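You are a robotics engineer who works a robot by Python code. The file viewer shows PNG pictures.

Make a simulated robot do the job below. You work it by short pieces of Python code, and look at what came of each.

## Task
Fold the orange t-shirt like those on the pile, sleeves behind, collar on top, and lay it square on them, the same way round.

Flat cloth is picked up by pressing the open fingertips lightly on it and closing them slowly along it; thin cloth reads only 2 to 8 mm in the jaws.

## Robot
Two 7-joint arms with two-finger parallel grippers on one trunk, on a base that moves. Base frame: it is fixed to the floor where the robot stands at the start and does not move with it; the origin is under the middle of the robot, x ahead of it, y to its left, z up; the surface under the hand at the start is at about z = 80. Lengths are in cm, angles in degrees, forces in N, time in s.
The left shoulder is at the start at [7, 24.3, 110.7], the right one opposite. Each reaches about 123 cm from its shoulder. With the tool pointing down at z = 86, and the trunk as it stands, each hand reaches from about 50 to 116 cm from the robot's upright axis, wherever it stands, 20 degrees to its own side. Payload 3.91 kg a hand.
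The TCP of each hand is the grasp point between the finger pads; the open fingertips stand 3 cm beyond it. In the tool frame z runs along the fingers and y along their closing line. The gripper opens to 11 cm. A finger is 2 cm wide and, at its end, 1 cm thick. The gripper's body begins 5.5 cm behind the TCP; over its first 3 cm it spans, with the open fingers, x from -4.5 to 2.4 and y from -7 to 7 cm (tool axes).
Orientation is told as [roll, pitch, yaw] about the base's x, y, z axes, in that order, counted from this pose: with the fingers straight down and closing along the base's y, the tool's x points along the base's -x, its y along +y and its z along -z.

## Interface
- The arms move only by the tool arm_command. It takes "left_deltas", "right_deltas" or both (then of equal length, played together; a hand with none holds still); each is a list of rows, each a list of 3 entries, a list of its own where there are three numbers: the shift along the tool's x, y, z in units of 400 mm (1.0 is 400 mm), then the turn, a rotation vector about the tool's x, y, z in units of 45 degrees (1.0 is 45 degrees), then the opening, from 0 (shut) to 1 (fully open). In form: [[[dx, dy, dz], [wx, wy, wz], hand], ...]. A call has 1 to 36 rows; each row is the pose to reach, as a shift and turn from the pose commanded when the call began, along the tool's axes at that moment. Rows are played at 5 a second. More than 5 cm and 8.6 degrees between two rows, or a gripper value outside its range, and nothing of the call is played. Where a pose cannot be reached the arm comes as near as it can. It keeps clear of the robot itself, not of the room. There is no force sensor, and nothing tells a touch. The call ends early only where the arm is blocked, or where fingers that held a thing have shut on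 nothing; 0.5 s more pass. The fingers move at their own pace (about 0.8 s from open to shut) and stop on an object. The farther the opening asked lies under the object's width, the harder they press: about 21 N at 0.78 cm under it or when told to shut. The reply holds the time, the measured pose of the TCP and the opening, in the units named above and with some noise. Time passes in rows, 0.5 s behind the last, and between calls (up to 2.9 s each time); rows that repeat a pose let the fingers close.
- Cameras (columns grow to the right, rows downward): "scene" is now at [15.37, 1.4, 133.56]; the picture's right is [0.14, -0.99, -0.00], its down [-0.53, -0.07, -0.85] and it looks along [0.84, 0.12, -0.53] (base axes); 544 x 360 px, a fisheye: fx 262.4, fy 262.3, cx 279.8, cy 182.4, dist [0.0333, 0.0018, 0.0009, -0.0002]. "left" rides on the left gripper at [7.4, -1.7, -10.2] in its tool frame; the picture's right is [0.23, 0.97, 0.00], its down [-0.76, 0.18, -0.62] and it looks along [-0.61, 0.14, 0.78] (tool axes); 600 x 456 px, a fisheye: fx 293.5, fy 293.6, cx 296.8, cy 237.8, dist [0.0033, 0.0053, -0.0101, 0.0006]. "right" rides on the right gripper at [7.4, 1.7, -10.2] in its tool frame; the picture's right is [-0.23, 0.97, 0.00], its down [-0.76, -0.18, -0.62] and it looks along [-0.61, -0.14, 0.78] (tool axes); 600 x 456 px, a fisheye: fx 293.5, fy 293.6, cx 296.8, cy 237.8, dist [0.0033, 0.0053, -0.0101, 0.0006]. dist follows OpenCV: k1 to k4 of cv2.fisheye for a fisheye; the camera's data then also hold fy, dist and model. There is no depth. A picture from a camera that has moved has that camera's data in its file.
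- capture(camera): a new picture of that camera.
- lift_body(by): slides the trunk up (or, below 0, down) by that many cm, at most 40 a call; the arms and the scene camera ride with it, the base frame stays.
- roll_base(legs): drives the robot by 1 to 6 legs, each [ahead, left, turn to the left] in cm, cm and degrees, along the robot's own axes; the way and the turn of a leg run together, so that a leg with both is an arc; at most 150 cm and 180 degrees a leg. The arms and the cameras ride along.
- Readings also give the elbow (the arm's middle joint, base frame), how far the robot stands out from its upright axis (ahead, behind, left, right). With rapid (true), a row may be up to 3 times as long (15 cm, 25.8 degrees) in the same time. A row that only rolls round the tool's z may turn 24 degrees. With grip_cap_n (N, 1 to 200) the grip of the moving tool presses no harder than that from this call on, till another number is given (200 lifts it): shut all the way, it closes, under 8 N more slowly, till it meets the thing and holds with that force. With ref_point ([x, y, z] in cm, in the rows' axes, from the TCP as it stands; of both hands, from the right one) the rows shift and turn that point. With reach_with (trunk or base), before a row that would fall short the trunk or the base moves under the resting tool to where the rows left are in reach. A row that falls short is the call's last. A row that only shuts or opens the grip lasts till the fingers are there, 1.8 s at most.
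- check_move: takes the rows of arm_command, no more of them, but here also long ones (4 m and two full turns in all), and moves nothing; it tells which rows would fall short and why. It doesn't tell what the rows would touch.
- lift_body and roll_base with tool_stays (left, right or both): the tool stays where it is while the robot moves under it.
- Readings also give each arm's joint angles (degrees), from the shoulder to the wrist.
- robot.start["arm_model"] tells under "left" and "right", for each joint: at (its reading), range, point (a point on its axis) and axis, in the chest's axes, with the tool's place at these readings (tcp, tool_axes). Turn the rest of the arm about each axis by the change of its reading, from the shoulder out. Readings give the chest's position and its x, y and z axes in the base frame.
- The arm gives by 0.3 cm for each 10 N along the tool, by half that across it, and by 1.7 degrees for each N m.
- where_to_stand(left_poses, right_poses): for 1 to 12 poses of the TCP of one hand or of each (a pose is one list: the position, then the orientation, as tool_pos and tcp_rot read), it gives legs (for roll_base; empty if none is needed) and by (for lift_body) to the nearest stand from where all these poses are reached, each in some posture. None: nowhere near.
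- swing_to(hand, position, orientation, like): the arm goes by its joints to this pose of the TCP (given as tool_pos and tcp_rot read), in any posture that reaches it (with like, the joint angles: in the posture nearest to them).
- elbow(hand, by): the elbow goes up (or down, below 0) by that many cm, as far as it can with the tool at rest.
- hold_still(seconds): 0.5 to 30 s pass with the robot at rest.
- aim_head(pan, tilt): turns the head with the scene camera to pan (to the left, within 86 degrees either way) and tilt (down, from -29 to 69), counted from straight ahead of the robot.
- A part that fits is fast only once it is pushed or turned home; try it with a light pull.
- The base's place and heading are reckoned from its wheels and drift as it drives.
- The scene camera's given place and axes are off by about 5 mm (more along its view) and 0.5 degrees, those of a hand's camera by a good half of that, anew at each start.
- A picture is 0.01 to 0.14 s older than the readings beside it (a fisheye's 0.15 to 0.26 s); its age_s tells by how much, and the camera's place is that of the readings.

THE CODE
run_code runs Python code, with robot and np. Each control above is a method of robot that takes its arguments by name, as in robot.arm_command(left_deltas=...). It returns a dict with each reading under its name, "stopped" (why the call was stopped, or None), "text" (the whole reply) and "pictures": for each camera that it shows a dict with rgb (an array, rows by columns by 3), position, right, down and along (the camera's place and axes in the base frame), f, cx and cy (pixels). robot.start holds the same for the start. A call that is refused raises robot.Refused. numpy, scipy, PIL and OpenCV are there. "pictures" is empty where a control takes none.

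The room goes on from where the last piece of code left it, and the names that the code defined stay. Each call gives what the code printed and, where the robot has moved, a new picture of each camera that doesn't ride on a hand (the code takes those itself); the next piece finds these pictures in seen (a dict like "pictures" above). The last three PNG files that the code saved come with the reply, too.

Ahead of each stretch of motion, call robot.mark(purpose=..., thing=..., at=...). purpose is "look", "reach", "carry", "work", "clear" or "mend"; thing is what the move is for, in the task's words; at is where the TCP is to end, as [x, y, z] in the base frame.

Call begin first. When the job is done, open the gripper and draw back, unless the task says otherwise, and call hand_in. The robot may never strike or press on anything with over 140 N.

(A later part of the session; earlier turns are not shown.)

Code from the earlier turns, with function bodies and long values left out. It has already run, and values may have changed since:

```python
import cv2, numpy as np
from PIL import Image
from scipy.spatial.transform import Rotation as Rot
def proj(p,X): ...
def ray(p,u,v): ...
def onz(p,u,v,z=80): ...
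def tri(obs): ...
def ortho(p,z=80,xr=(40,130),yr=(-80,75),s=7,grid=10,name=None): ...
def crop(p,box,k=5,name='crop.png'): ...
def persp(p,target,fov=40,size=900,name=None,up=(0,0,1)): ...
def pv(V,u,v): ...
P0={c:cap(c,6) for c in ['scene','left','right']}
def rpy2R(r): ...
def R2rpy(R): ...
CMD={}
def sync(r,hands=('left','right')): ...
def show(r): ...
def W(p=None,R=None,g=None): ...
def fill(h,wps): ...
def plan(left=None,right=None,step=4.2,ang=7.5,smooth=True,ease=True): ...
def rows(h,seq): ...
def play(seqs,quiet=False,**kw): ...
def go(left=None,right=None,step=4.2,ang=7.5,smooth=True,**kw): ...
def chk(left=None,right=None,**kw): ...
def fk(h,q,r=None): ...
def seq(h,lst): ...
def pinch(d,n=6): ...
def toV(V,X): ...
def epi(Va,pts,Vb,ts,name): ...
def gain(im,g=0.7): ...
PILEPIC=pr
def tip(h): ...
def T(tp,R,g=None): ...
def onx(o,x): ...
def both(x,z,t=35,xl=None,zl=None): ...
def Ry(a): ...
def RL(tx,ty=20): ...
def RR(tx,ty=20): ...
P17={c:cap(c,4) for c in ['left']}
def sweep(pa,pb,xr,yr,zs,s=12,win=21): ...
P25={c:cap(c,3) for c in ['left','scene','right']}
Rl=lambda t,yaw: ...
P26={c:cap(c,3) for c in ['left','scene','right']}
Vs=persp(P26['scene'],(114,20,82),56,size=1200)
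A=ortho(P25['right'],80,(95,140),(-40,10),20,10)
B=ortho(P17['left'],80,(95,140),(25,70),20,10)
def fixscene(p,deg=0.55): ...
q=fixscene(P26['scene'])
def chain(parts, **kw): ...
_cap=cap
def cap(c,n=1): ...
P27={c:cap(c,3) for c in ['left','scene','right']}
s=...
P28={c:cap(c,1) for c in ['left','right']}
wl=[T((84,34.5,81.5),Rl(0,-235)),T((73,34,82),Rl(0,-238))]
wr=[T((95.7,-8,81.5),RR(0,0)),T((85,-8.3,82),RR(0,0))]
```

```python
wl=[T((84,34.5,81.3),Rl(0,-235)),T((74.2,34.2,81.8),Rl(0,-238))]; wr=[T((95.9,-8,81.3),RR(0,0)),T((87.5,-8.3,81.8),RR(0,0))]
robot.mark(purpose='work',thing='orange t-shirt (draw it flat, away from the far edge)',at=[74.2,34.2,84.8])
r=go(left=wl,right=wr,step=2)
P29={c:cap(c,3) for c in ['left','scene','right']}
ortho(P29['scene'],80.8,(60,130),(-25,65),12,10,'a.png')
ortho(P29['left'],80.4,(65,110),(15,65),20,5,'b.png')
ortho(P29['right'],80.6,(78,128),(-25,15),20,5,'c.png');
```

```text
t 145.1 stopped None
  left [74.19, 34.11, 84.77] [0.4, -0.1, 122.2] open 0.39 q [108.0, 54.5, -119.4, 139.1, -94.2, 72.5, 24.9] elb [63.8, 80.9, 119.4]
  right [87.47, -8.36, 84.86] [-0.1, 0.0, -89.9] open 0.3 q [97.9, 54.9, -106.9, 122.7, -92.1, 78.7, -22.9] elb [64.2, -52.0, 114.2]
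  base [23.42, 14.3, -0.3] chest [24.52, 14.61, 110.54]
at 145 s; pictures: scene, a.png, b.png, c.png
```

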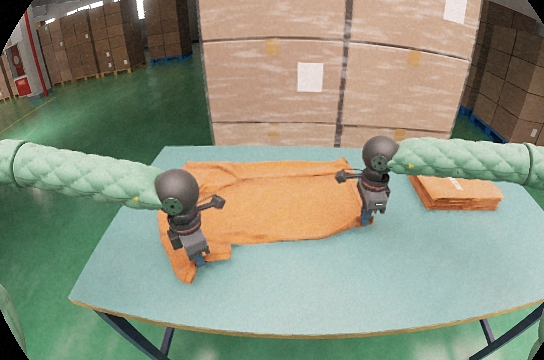

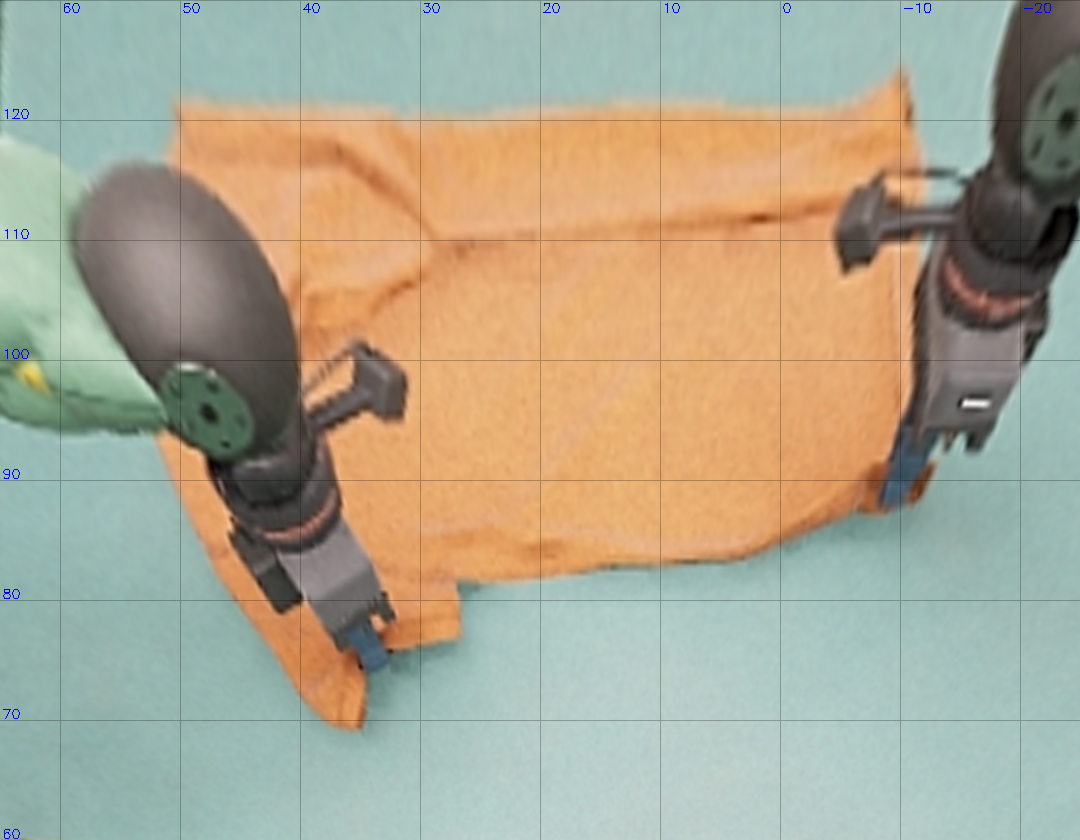

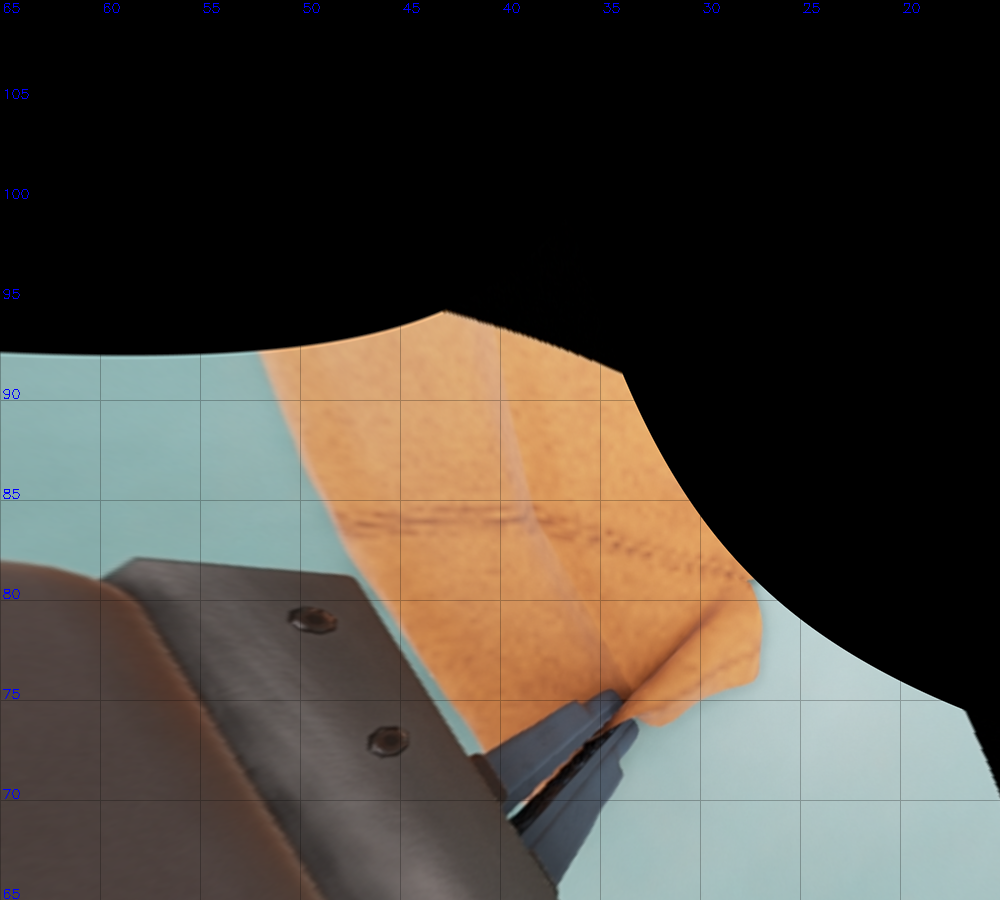

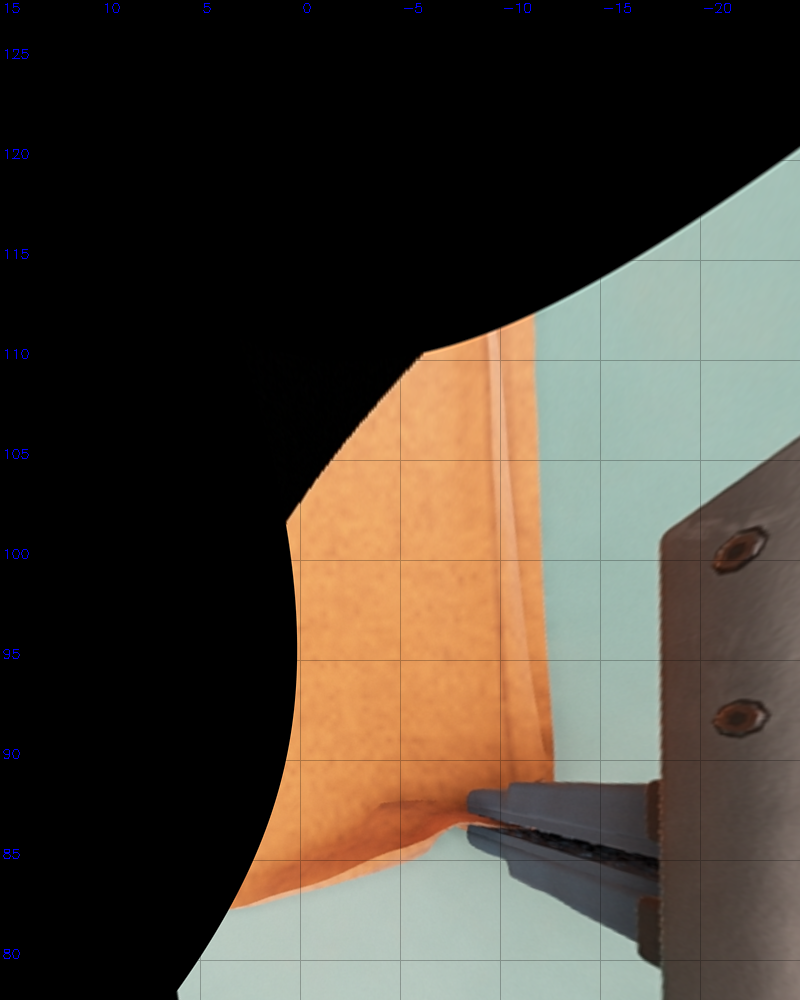

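```python
L=[(77,87.5,-245),(83,93,-257),(91,95,-270),(99,92.5,-284),(104.3,86.8,-296),(106.3,83,-302)]
Rr=[(88.1,83.2,-3),(89.4,84.2,-9),(91,84.5,-16),(92.8,84,-23),(94,83.1,-28),(94.6,82.4,-30)]
wl=[T((x,34.2,z),Rl(0,yw)) for x,z,yw in L]; wr=[T((x,-8.5,z),RR(t,0)) for x,z,t in Rr]
chk(left=wl,right=wr)
robot.mark(purpose='work',thing='near side and sleeve of the orange t-shirt (fold in)',at=wl[-1][0].round(1).tolist())
r=go(left=wl,right=wr,step=3)
P30={c:cap(c,3) for c in ['left','scene','right']}
ortho(P30['scene'],81,(70,130),(-25,65),12,10,'a.png')
ortho(P30['left'],81,(80,125),(15,65),20,5,'b.png')
ortho(P30['right'],81,(78,128),(-25,15),20,5,'c.png');
```

```text
11 every row is in reach
t 148.7 stopped None
  left [106.24, 34.16, 85.94] [0.2, 0.2, 58.0] open 0.36 q [102.0, 40.4, -111.9, 96.7, -82.6, 74.9, -68.1] elb [73.6, 71.1, 118.2]
  right [96.04, -8.53, 85.04] [-30.2, 0.1, -90.0] open 0.3 q [95.1, 44.0, -105.9, 97.2, -64.7, 95.9, -39.2] elb [71.7, -44.8, 113.2]
  base [23.42, 14.3, -0.3] chest [24.82, 14.59, 110.45]
at 149 s; pictures: scene, a.png, b.png, c.png
```

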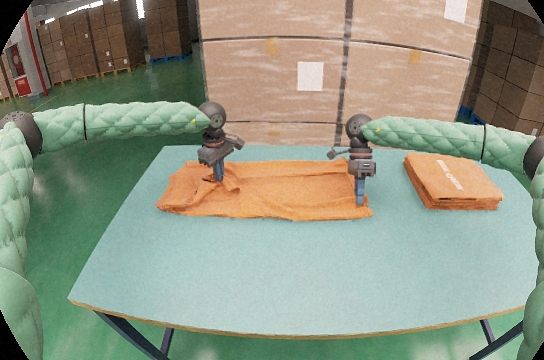

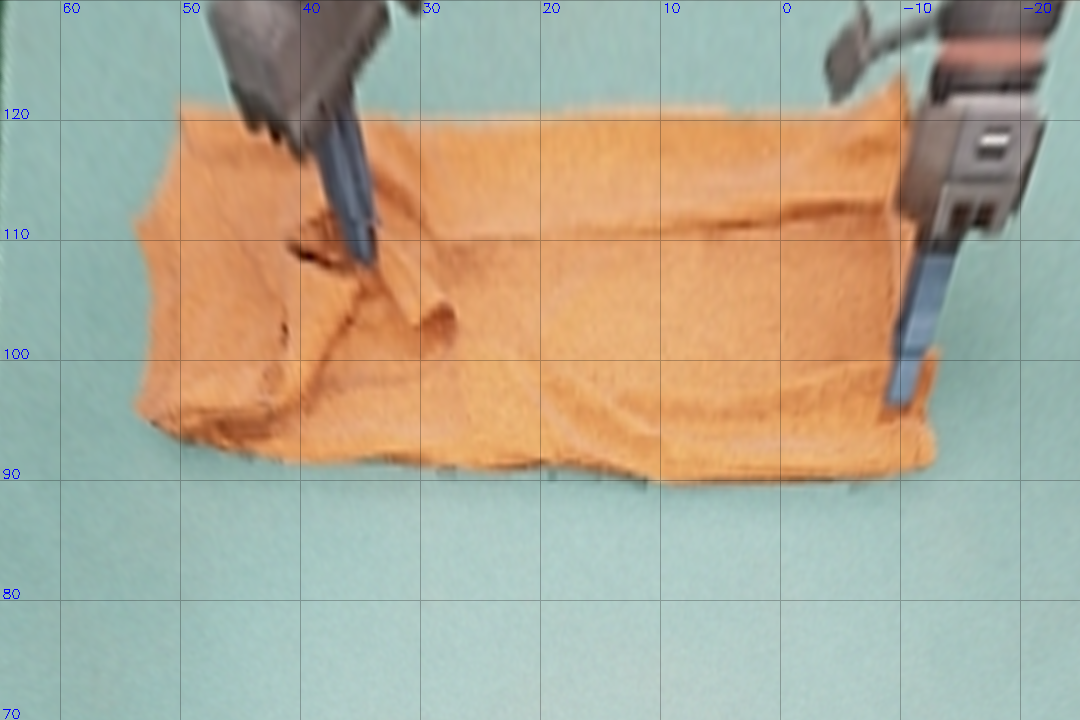

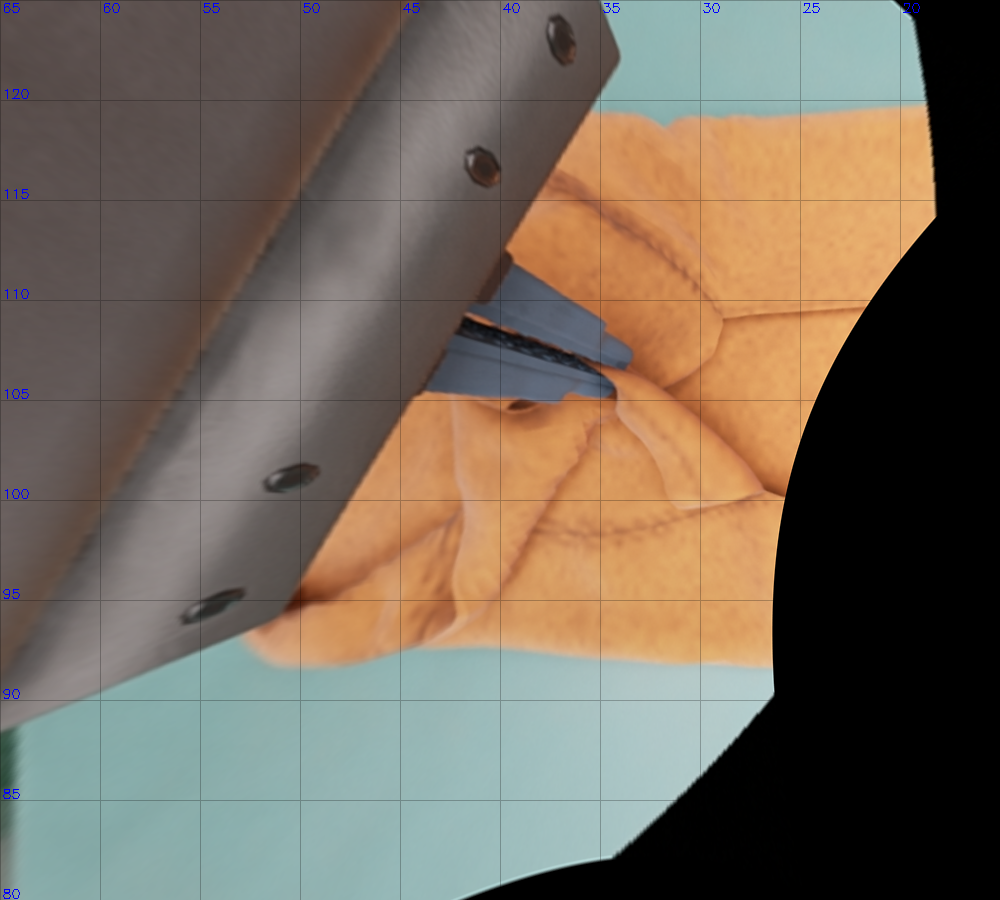

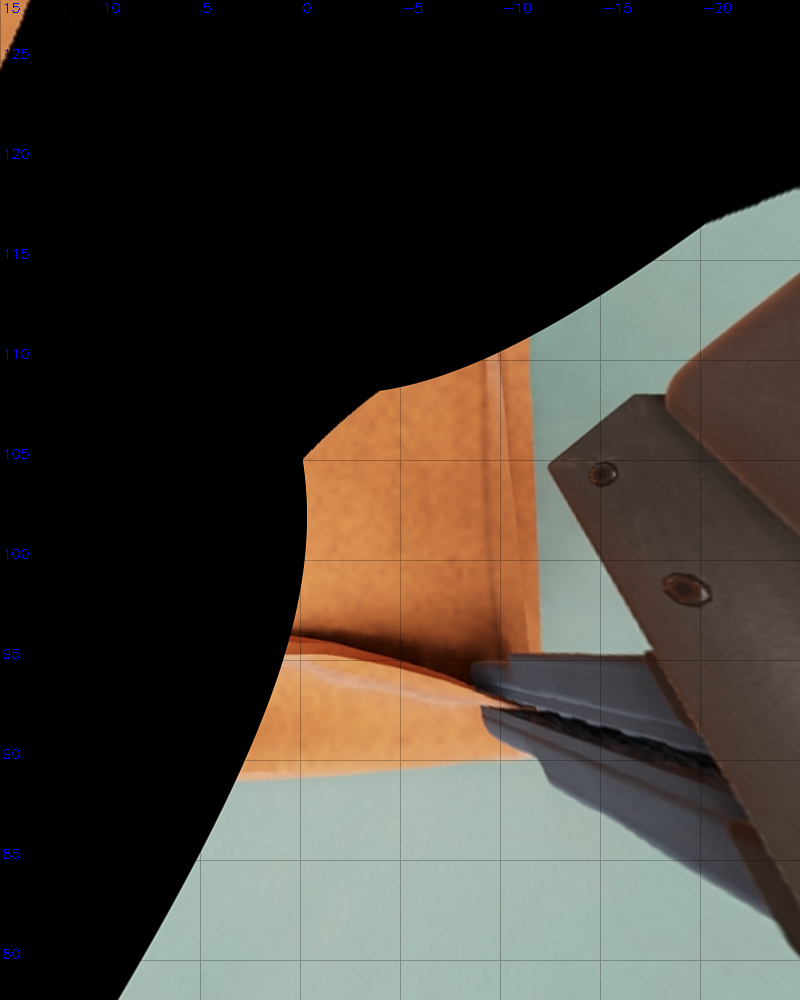

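```python
Vl=persp(P30['left'],(100,39,82),80,size=1000,name='b.png')
Vs=persp(P30['scene'],(102,39,82),30,size=1000,name='a.png')
```

```text
at 149 s; pictures: b.png, a.png
```

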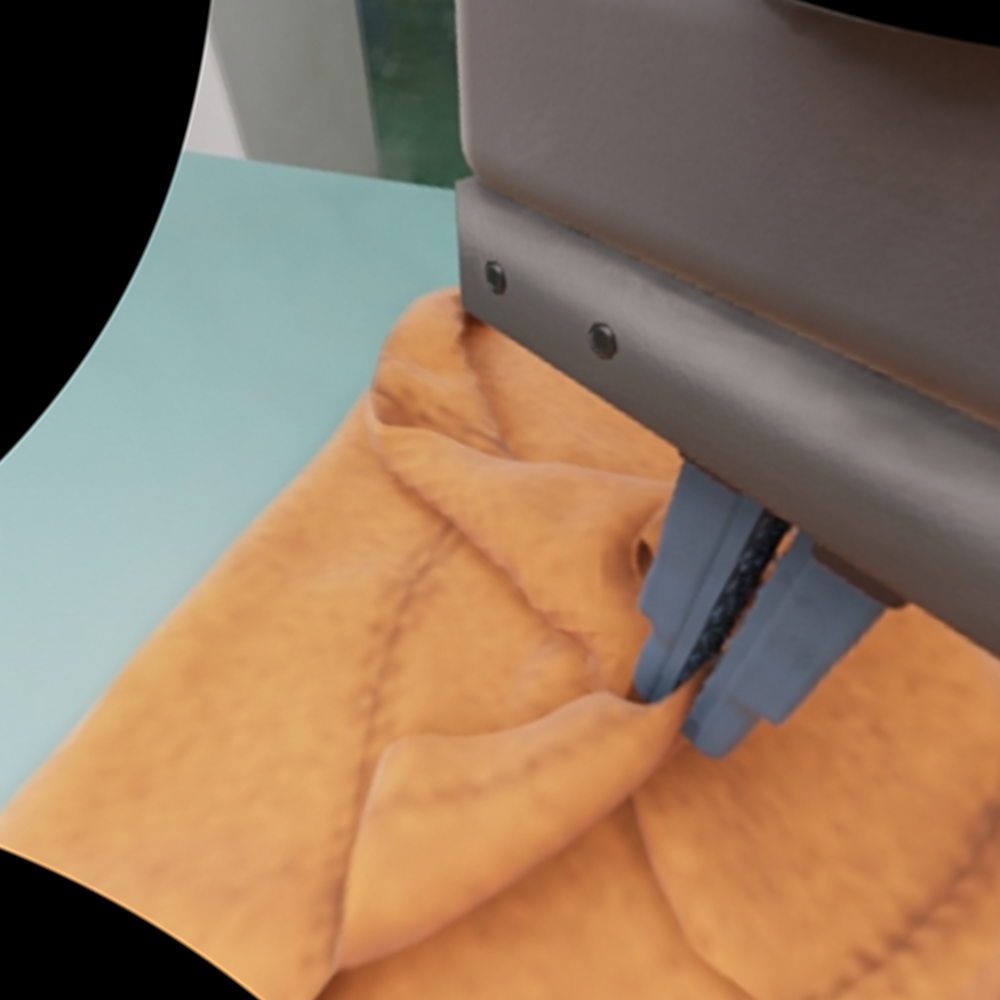

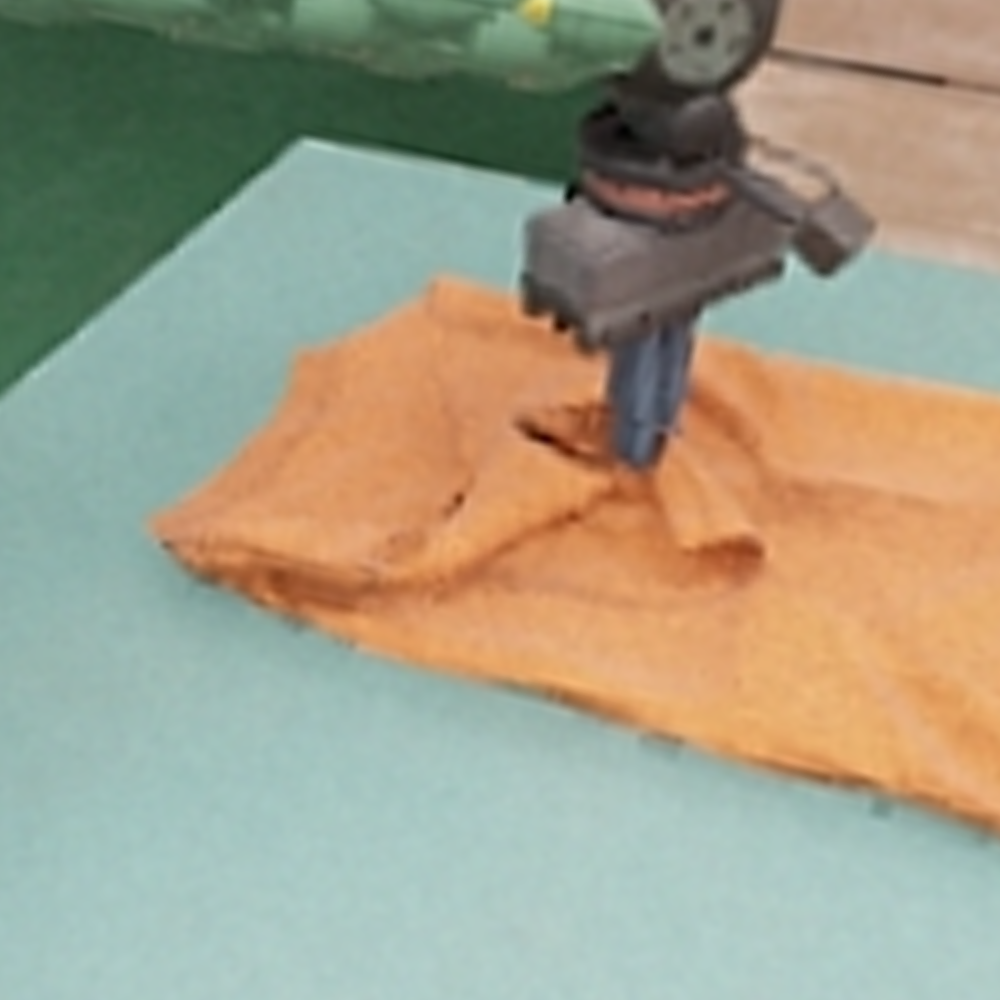

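```python
def Rflip(phi,extra=0):
    m=Ry(phi)@np.array([-0.53,0.848,0]); x=-m
    z=np.array([0,0,-1.])+m*m[2]; z/=np.linalg.norm(z)
    return np.stack([x,np.cross(z,x),z],1)
wl=[T((103.5,34.3,88),Rflip(155)),T((98,34.5,93.5),Rflip(122)),T((90.5,34.5,95.6),Rflip(90)),T((82.5,34.5,93.3),Rflip(60))]
chk(left=wl)
robot.mark(purpose='mend',thing='near sleeve of the orange t-shirt (open out its top edge)',at=wl[-1][0].round(1).tolist())
r=go(left=wl,step=3)
P31={c:cap(c,3) for c in ['left','scene']}
Vl=persp(P31['left'],(88,41,86),95,size=1000,name='b.png')
Vs=persp(P31['scene'],(94,39,86),40,size=1000,name='a.png')
```

```text
10 every row is in reach
t 151.5 stopped None
  left [82.85, 33.07, 95.95] [-0.1, -27.2, 107.3] open 0.36 q [117.5, 39.2, -118.0, 124.0, -75.6, 97.6, 5.0] elb [70.7, 70.3, 129.3]
  right [96.04, -8.57, 85.04] [-30.1, 0.1, -90.0] open 0.3 q [95.0, 43.9, -105.9, 97.0, -64.7, 95.9, -39.3] elb [71.7, -44.8, 113.2]
  base [23.42, 14.3, -0.4] chest [24.69, 14.58, 110.54]
at 152 s; pictures: scene, b.png, a.png
```

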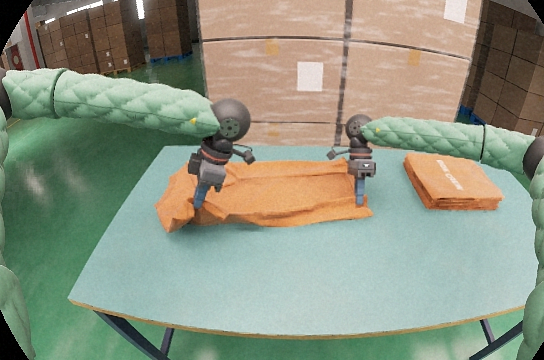

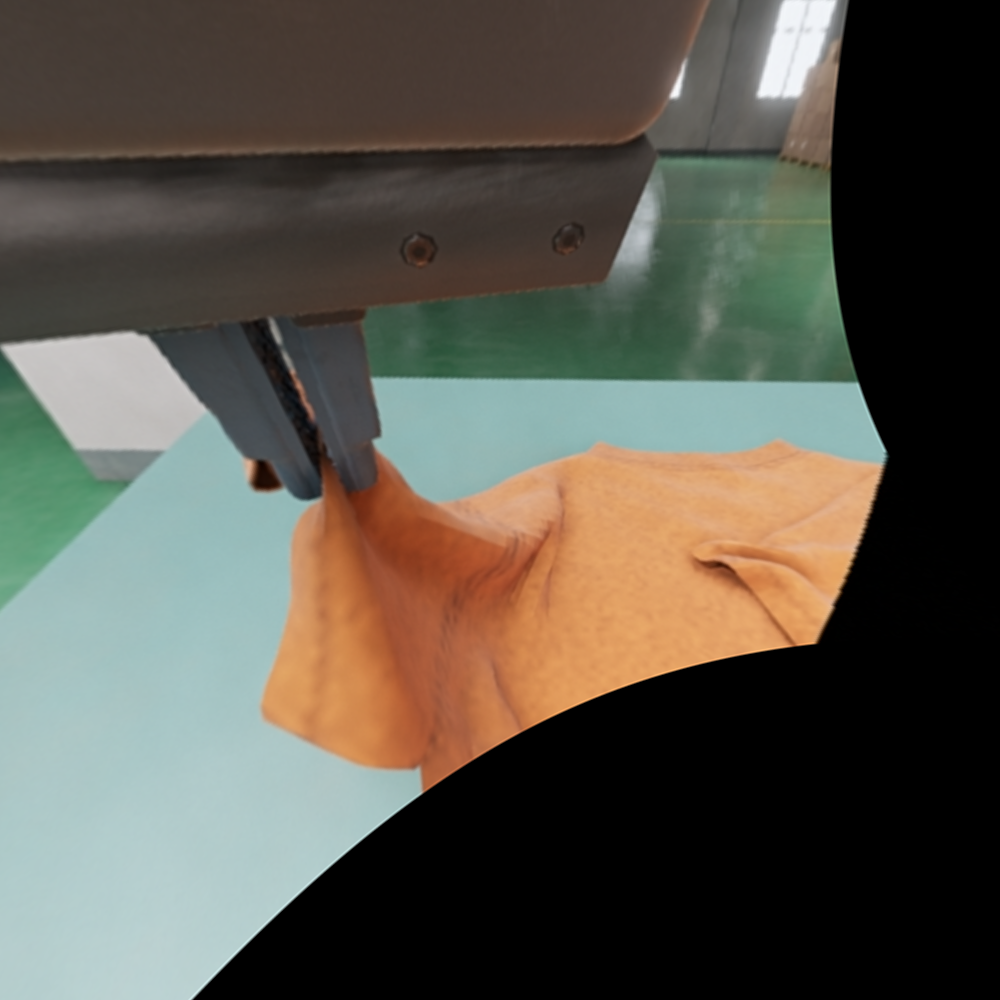

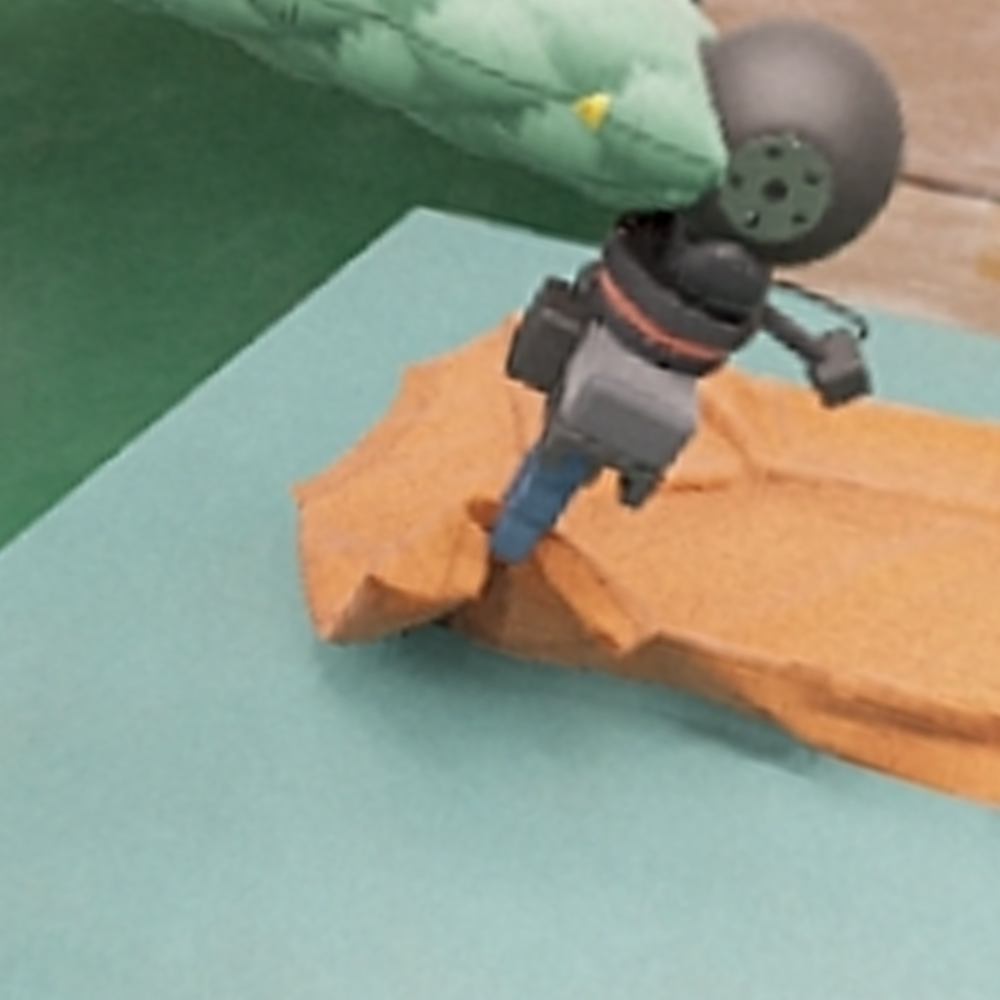

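```python
s=chain([dict(left=[T((77.5,35,88.5),Rflip(32)),T((74.8,34.6,84),Rflip(10)),T((74,34,81.4),Rflip(0))],step=2.6),
         ('grip',{'left':[0.2,0.36,0.36]}),
         dict(left=[T((74,34.5,84.5),Rl(0,-240),0.42),T((74.5,37.5,87),Rl(0,-250),0.5)],step=2.5)])
r=play(s)
P32={c:cap(c,3) for c in ['left','scene']}
ortho(P32['left'],80.4,(60,105),(15,65),20,5,'b.png')
ortho(P32['scene'],80.8,(60,130),(-25,65),12,10,'a.png');
```

```text
t 155.3 stopped None
  left [74.51, 37.44, 89.94] [0.1, 0.2, 109.8] open 5.46 q [114.2, 60.0, -118.6, 139.8, -88.3, 75.9, 6.8] elb [58.9, 83.9, 121.2]
  right [96.07, -8.51, 85.03] [-30.1, 0.1, -90.0] open 0.3 q [95.0, 43.8, -105.9, 96.8, -64.7, 95.9, -39.4] elb [71.8, -44.7, 113.2]
  base [23.42, 14.3, -0.3] chest [24.6, 14.64, 110.51]
at 155 s; pictures: scene, b.png, a.png
```

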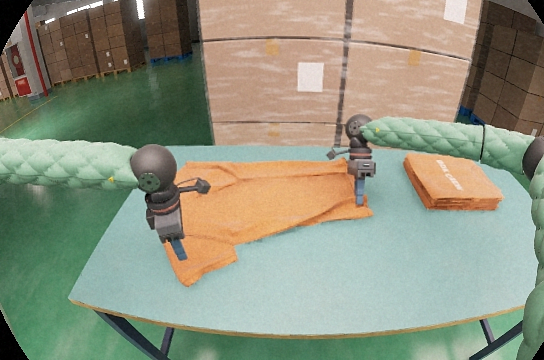

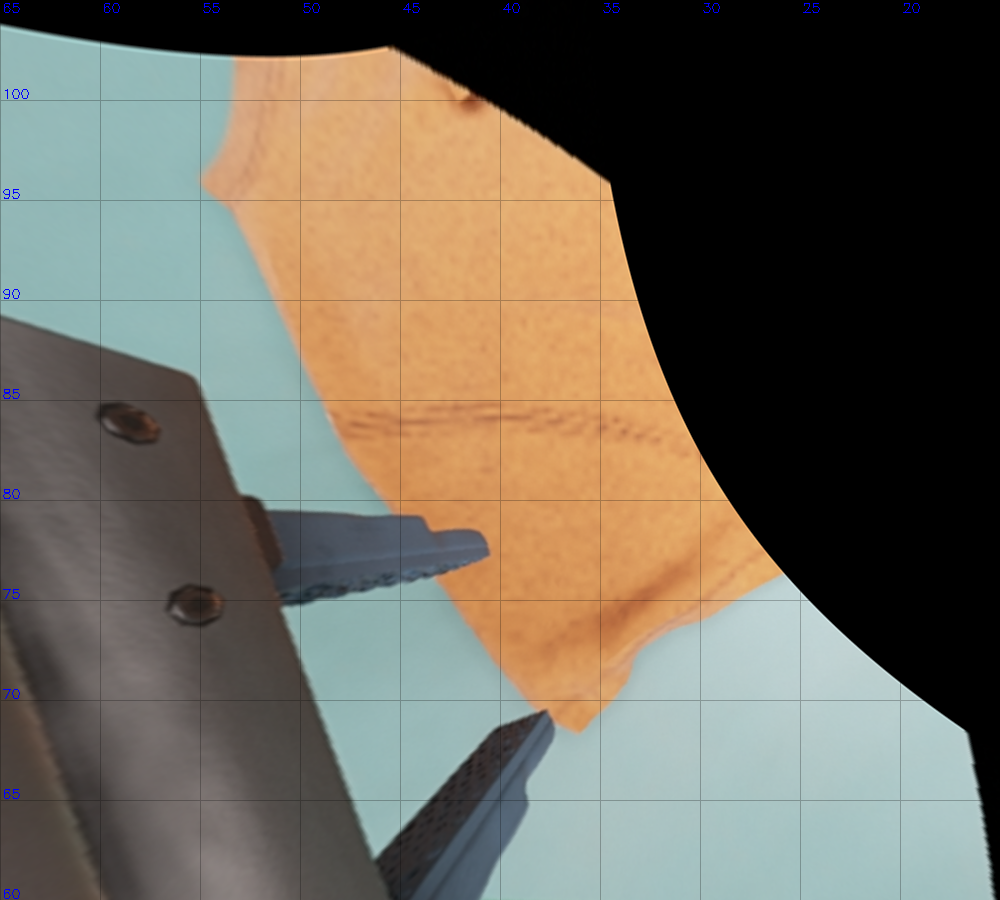

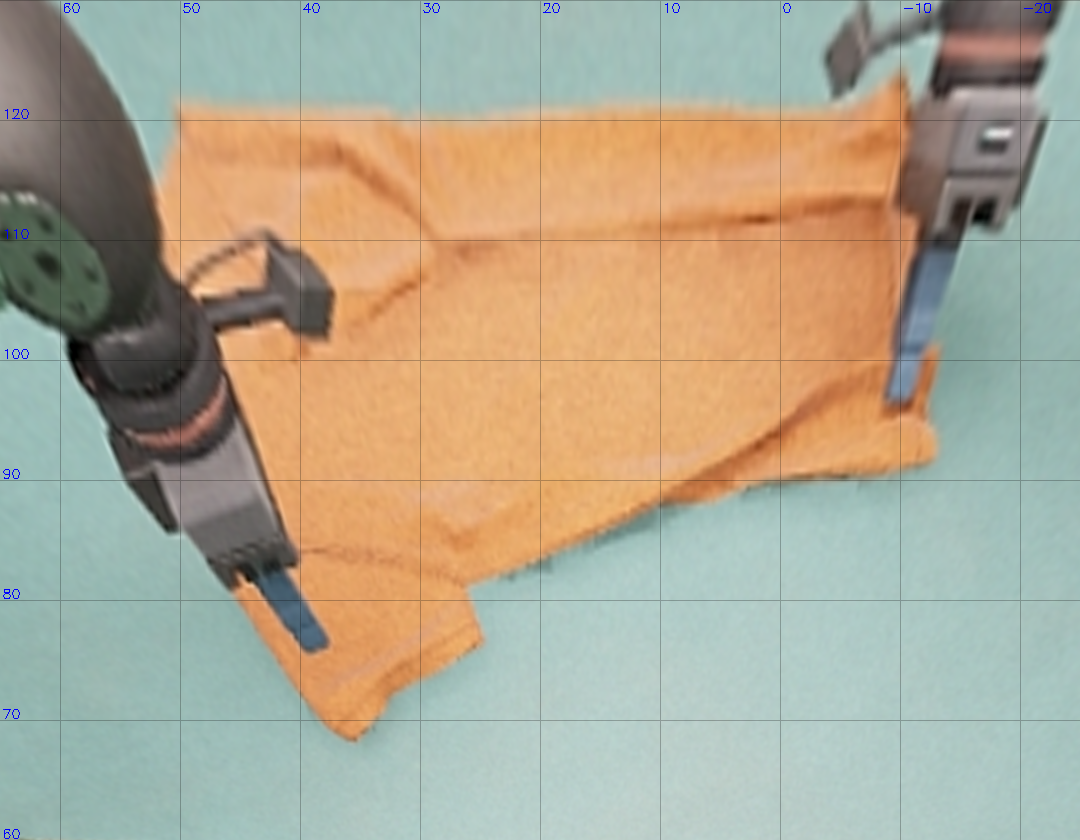

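```python
robot.mark(purpose='reach',thing='near sleeve of the orange t-shirt (top edge)',at=[76.3,40,83])
R=Rl(0,-270)
s=chain([dict(left=[T((73.6,40,82.5),R,0.55),T((73.5,40,80.1),R,0.55)],step=2.5)])['left']
s+=[T((73.5,40,80.1),R,0.55)]+[T((73.5+2.8*i/6,40,80.1),R,0.55*(1-i/6)) for i in range(1,7)]+[T((76.3,40,80.1),R,0)]
r=play({'left':s})
pl=cap('left',1); Image.fromarray(pl['rgb']).save('c.png')
```

```text
t 158.8 stopped None
  left [76.29, 39.98, 83.22] [-0.3, 0.0, 90.0] open 0.42 q [108.4, 61.4, -122.0, 136.9, -96.4, 72.8, -15.7] elb [58.7, 84.7, 117.7]
  right [96.04, -8.48, 85.07] [-30.1, 0.1, -90.0] open 0.3 q [95.0, 43.8, -105.9, 96.8, -64.7, 95.9, -39.4] elb [71.8, -44.7, 113.2]
  base [23.42, 14.3, -0.3] chest [24.56, 14.67, 110.49]
at 159 s; pictures: scene, c.png
```

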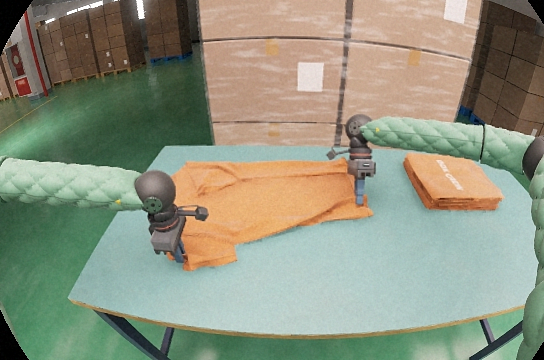

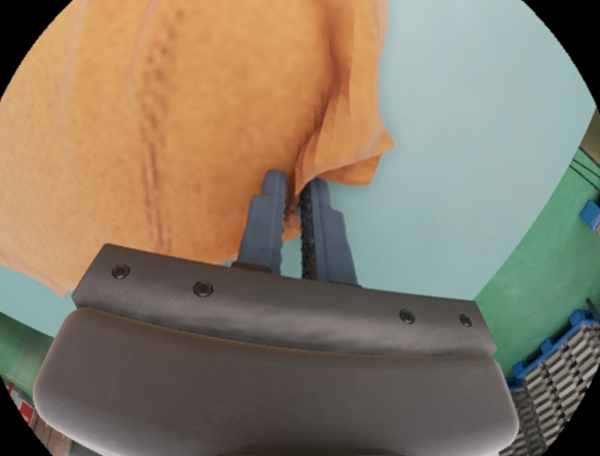

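```python
L=[(78.3,86,0),(83.5,91.3,-4),(90,93,-10),(96.5,90.8,-17),(101,86.5,-23),(103,83.2,-25)]
Rr=[(94.6,82.4),(94.6,82.6),(94.9,82.9),(95.5,83),(96.2,82.8),(96.8,82.4)]
wl=[T((x,40.2,z),Rl(t,-270)) for x,z,t in L]; wr=[T((x,-8.5,z),RR(-30,0)) for x,z in Rr]
chk(left=wl,right=wr)
robot.mark(purpose='work',thing='near side and sleeve of the orange t-shirt (fold in)',at=wl[-1][0].round(1).tolist())
r=go(left=wl,right=wr,step=3)
P33={c:cap(c,3) for c in ['left','scene','right']}
ortho(P33['scene'],81,(70,130),(-25,65),12,10,'a.png')
ortho(P33['left'],81,(80,125),(15,65),20,5,'b.png')
ortho(P33['right'],81,(78,128),(-25,15),20,5,'c.png');
```

```text
10 every row is in reach
t 161.9 stopped None
  left [104.26, 40.12, 85.9] [24.9, 0.2, 90.0] open 0.42 q [102.5, 39.6, -116.4, 86.9, -62.3, 90.5, -48.9] elb [74.0, 70.5, 118.5]
  right [98.26, -8.51, 85.1] [-30.1, 0.1, -90.0] open 0.3 q [94.8, 42.4, -105.5, 93.7, -64.8, 96.8, -40.9] elb [72.6, -43.7, 113.1]
  base [23.42, 14.3, -0.3] chest [24.83, 14.62, 110.52]
at 162 s; pictures: scene, a.png, b.png, c.png
```

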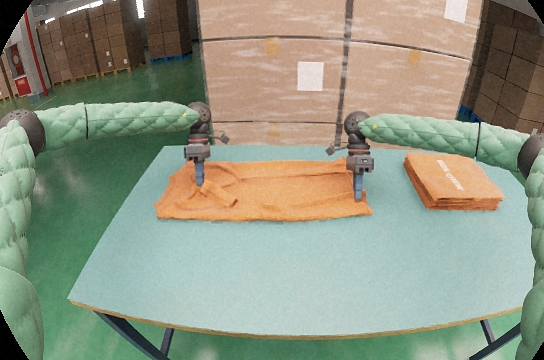

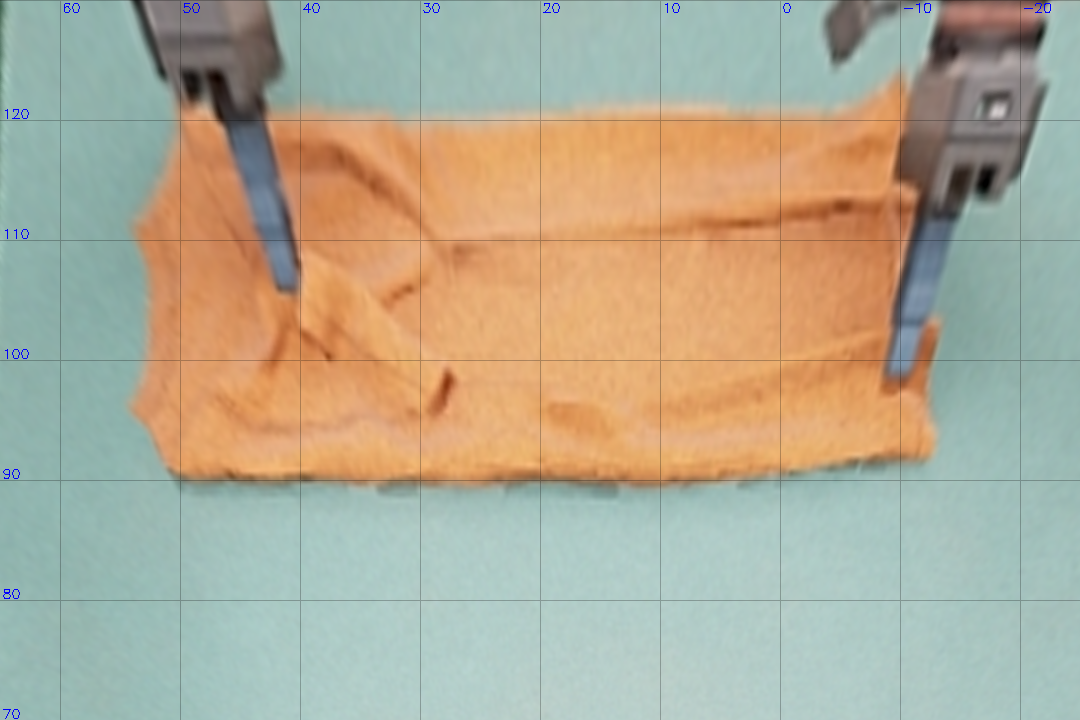

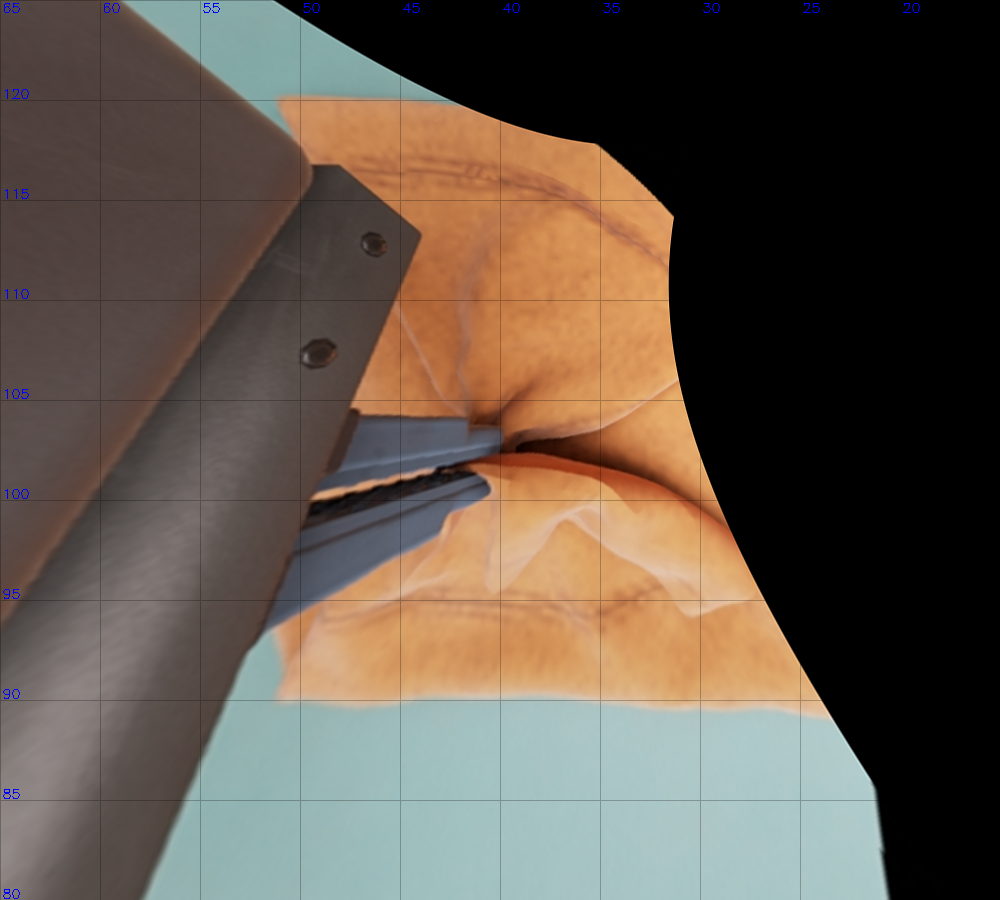

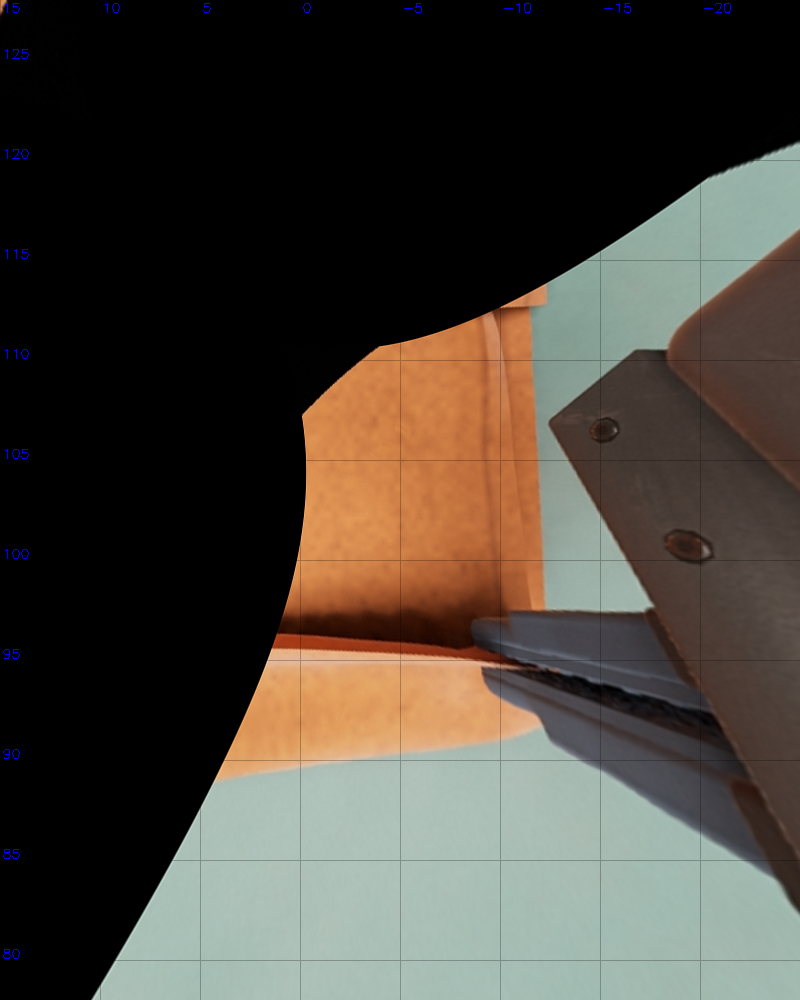

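```python
Vp=persp(PILEPIC,(106,-49,85),32,size=1000,name='a.png')
ps=cap('scene',8)
Vq=persp(ps,(106,-49,83),28,size=1000,name='b.png')
Vr0=persp(P0['right'],(97,-45,83),60,size=1000,name='c.png')
```

```text
at 162 s; pictures: a.png, b.png, c.png
```

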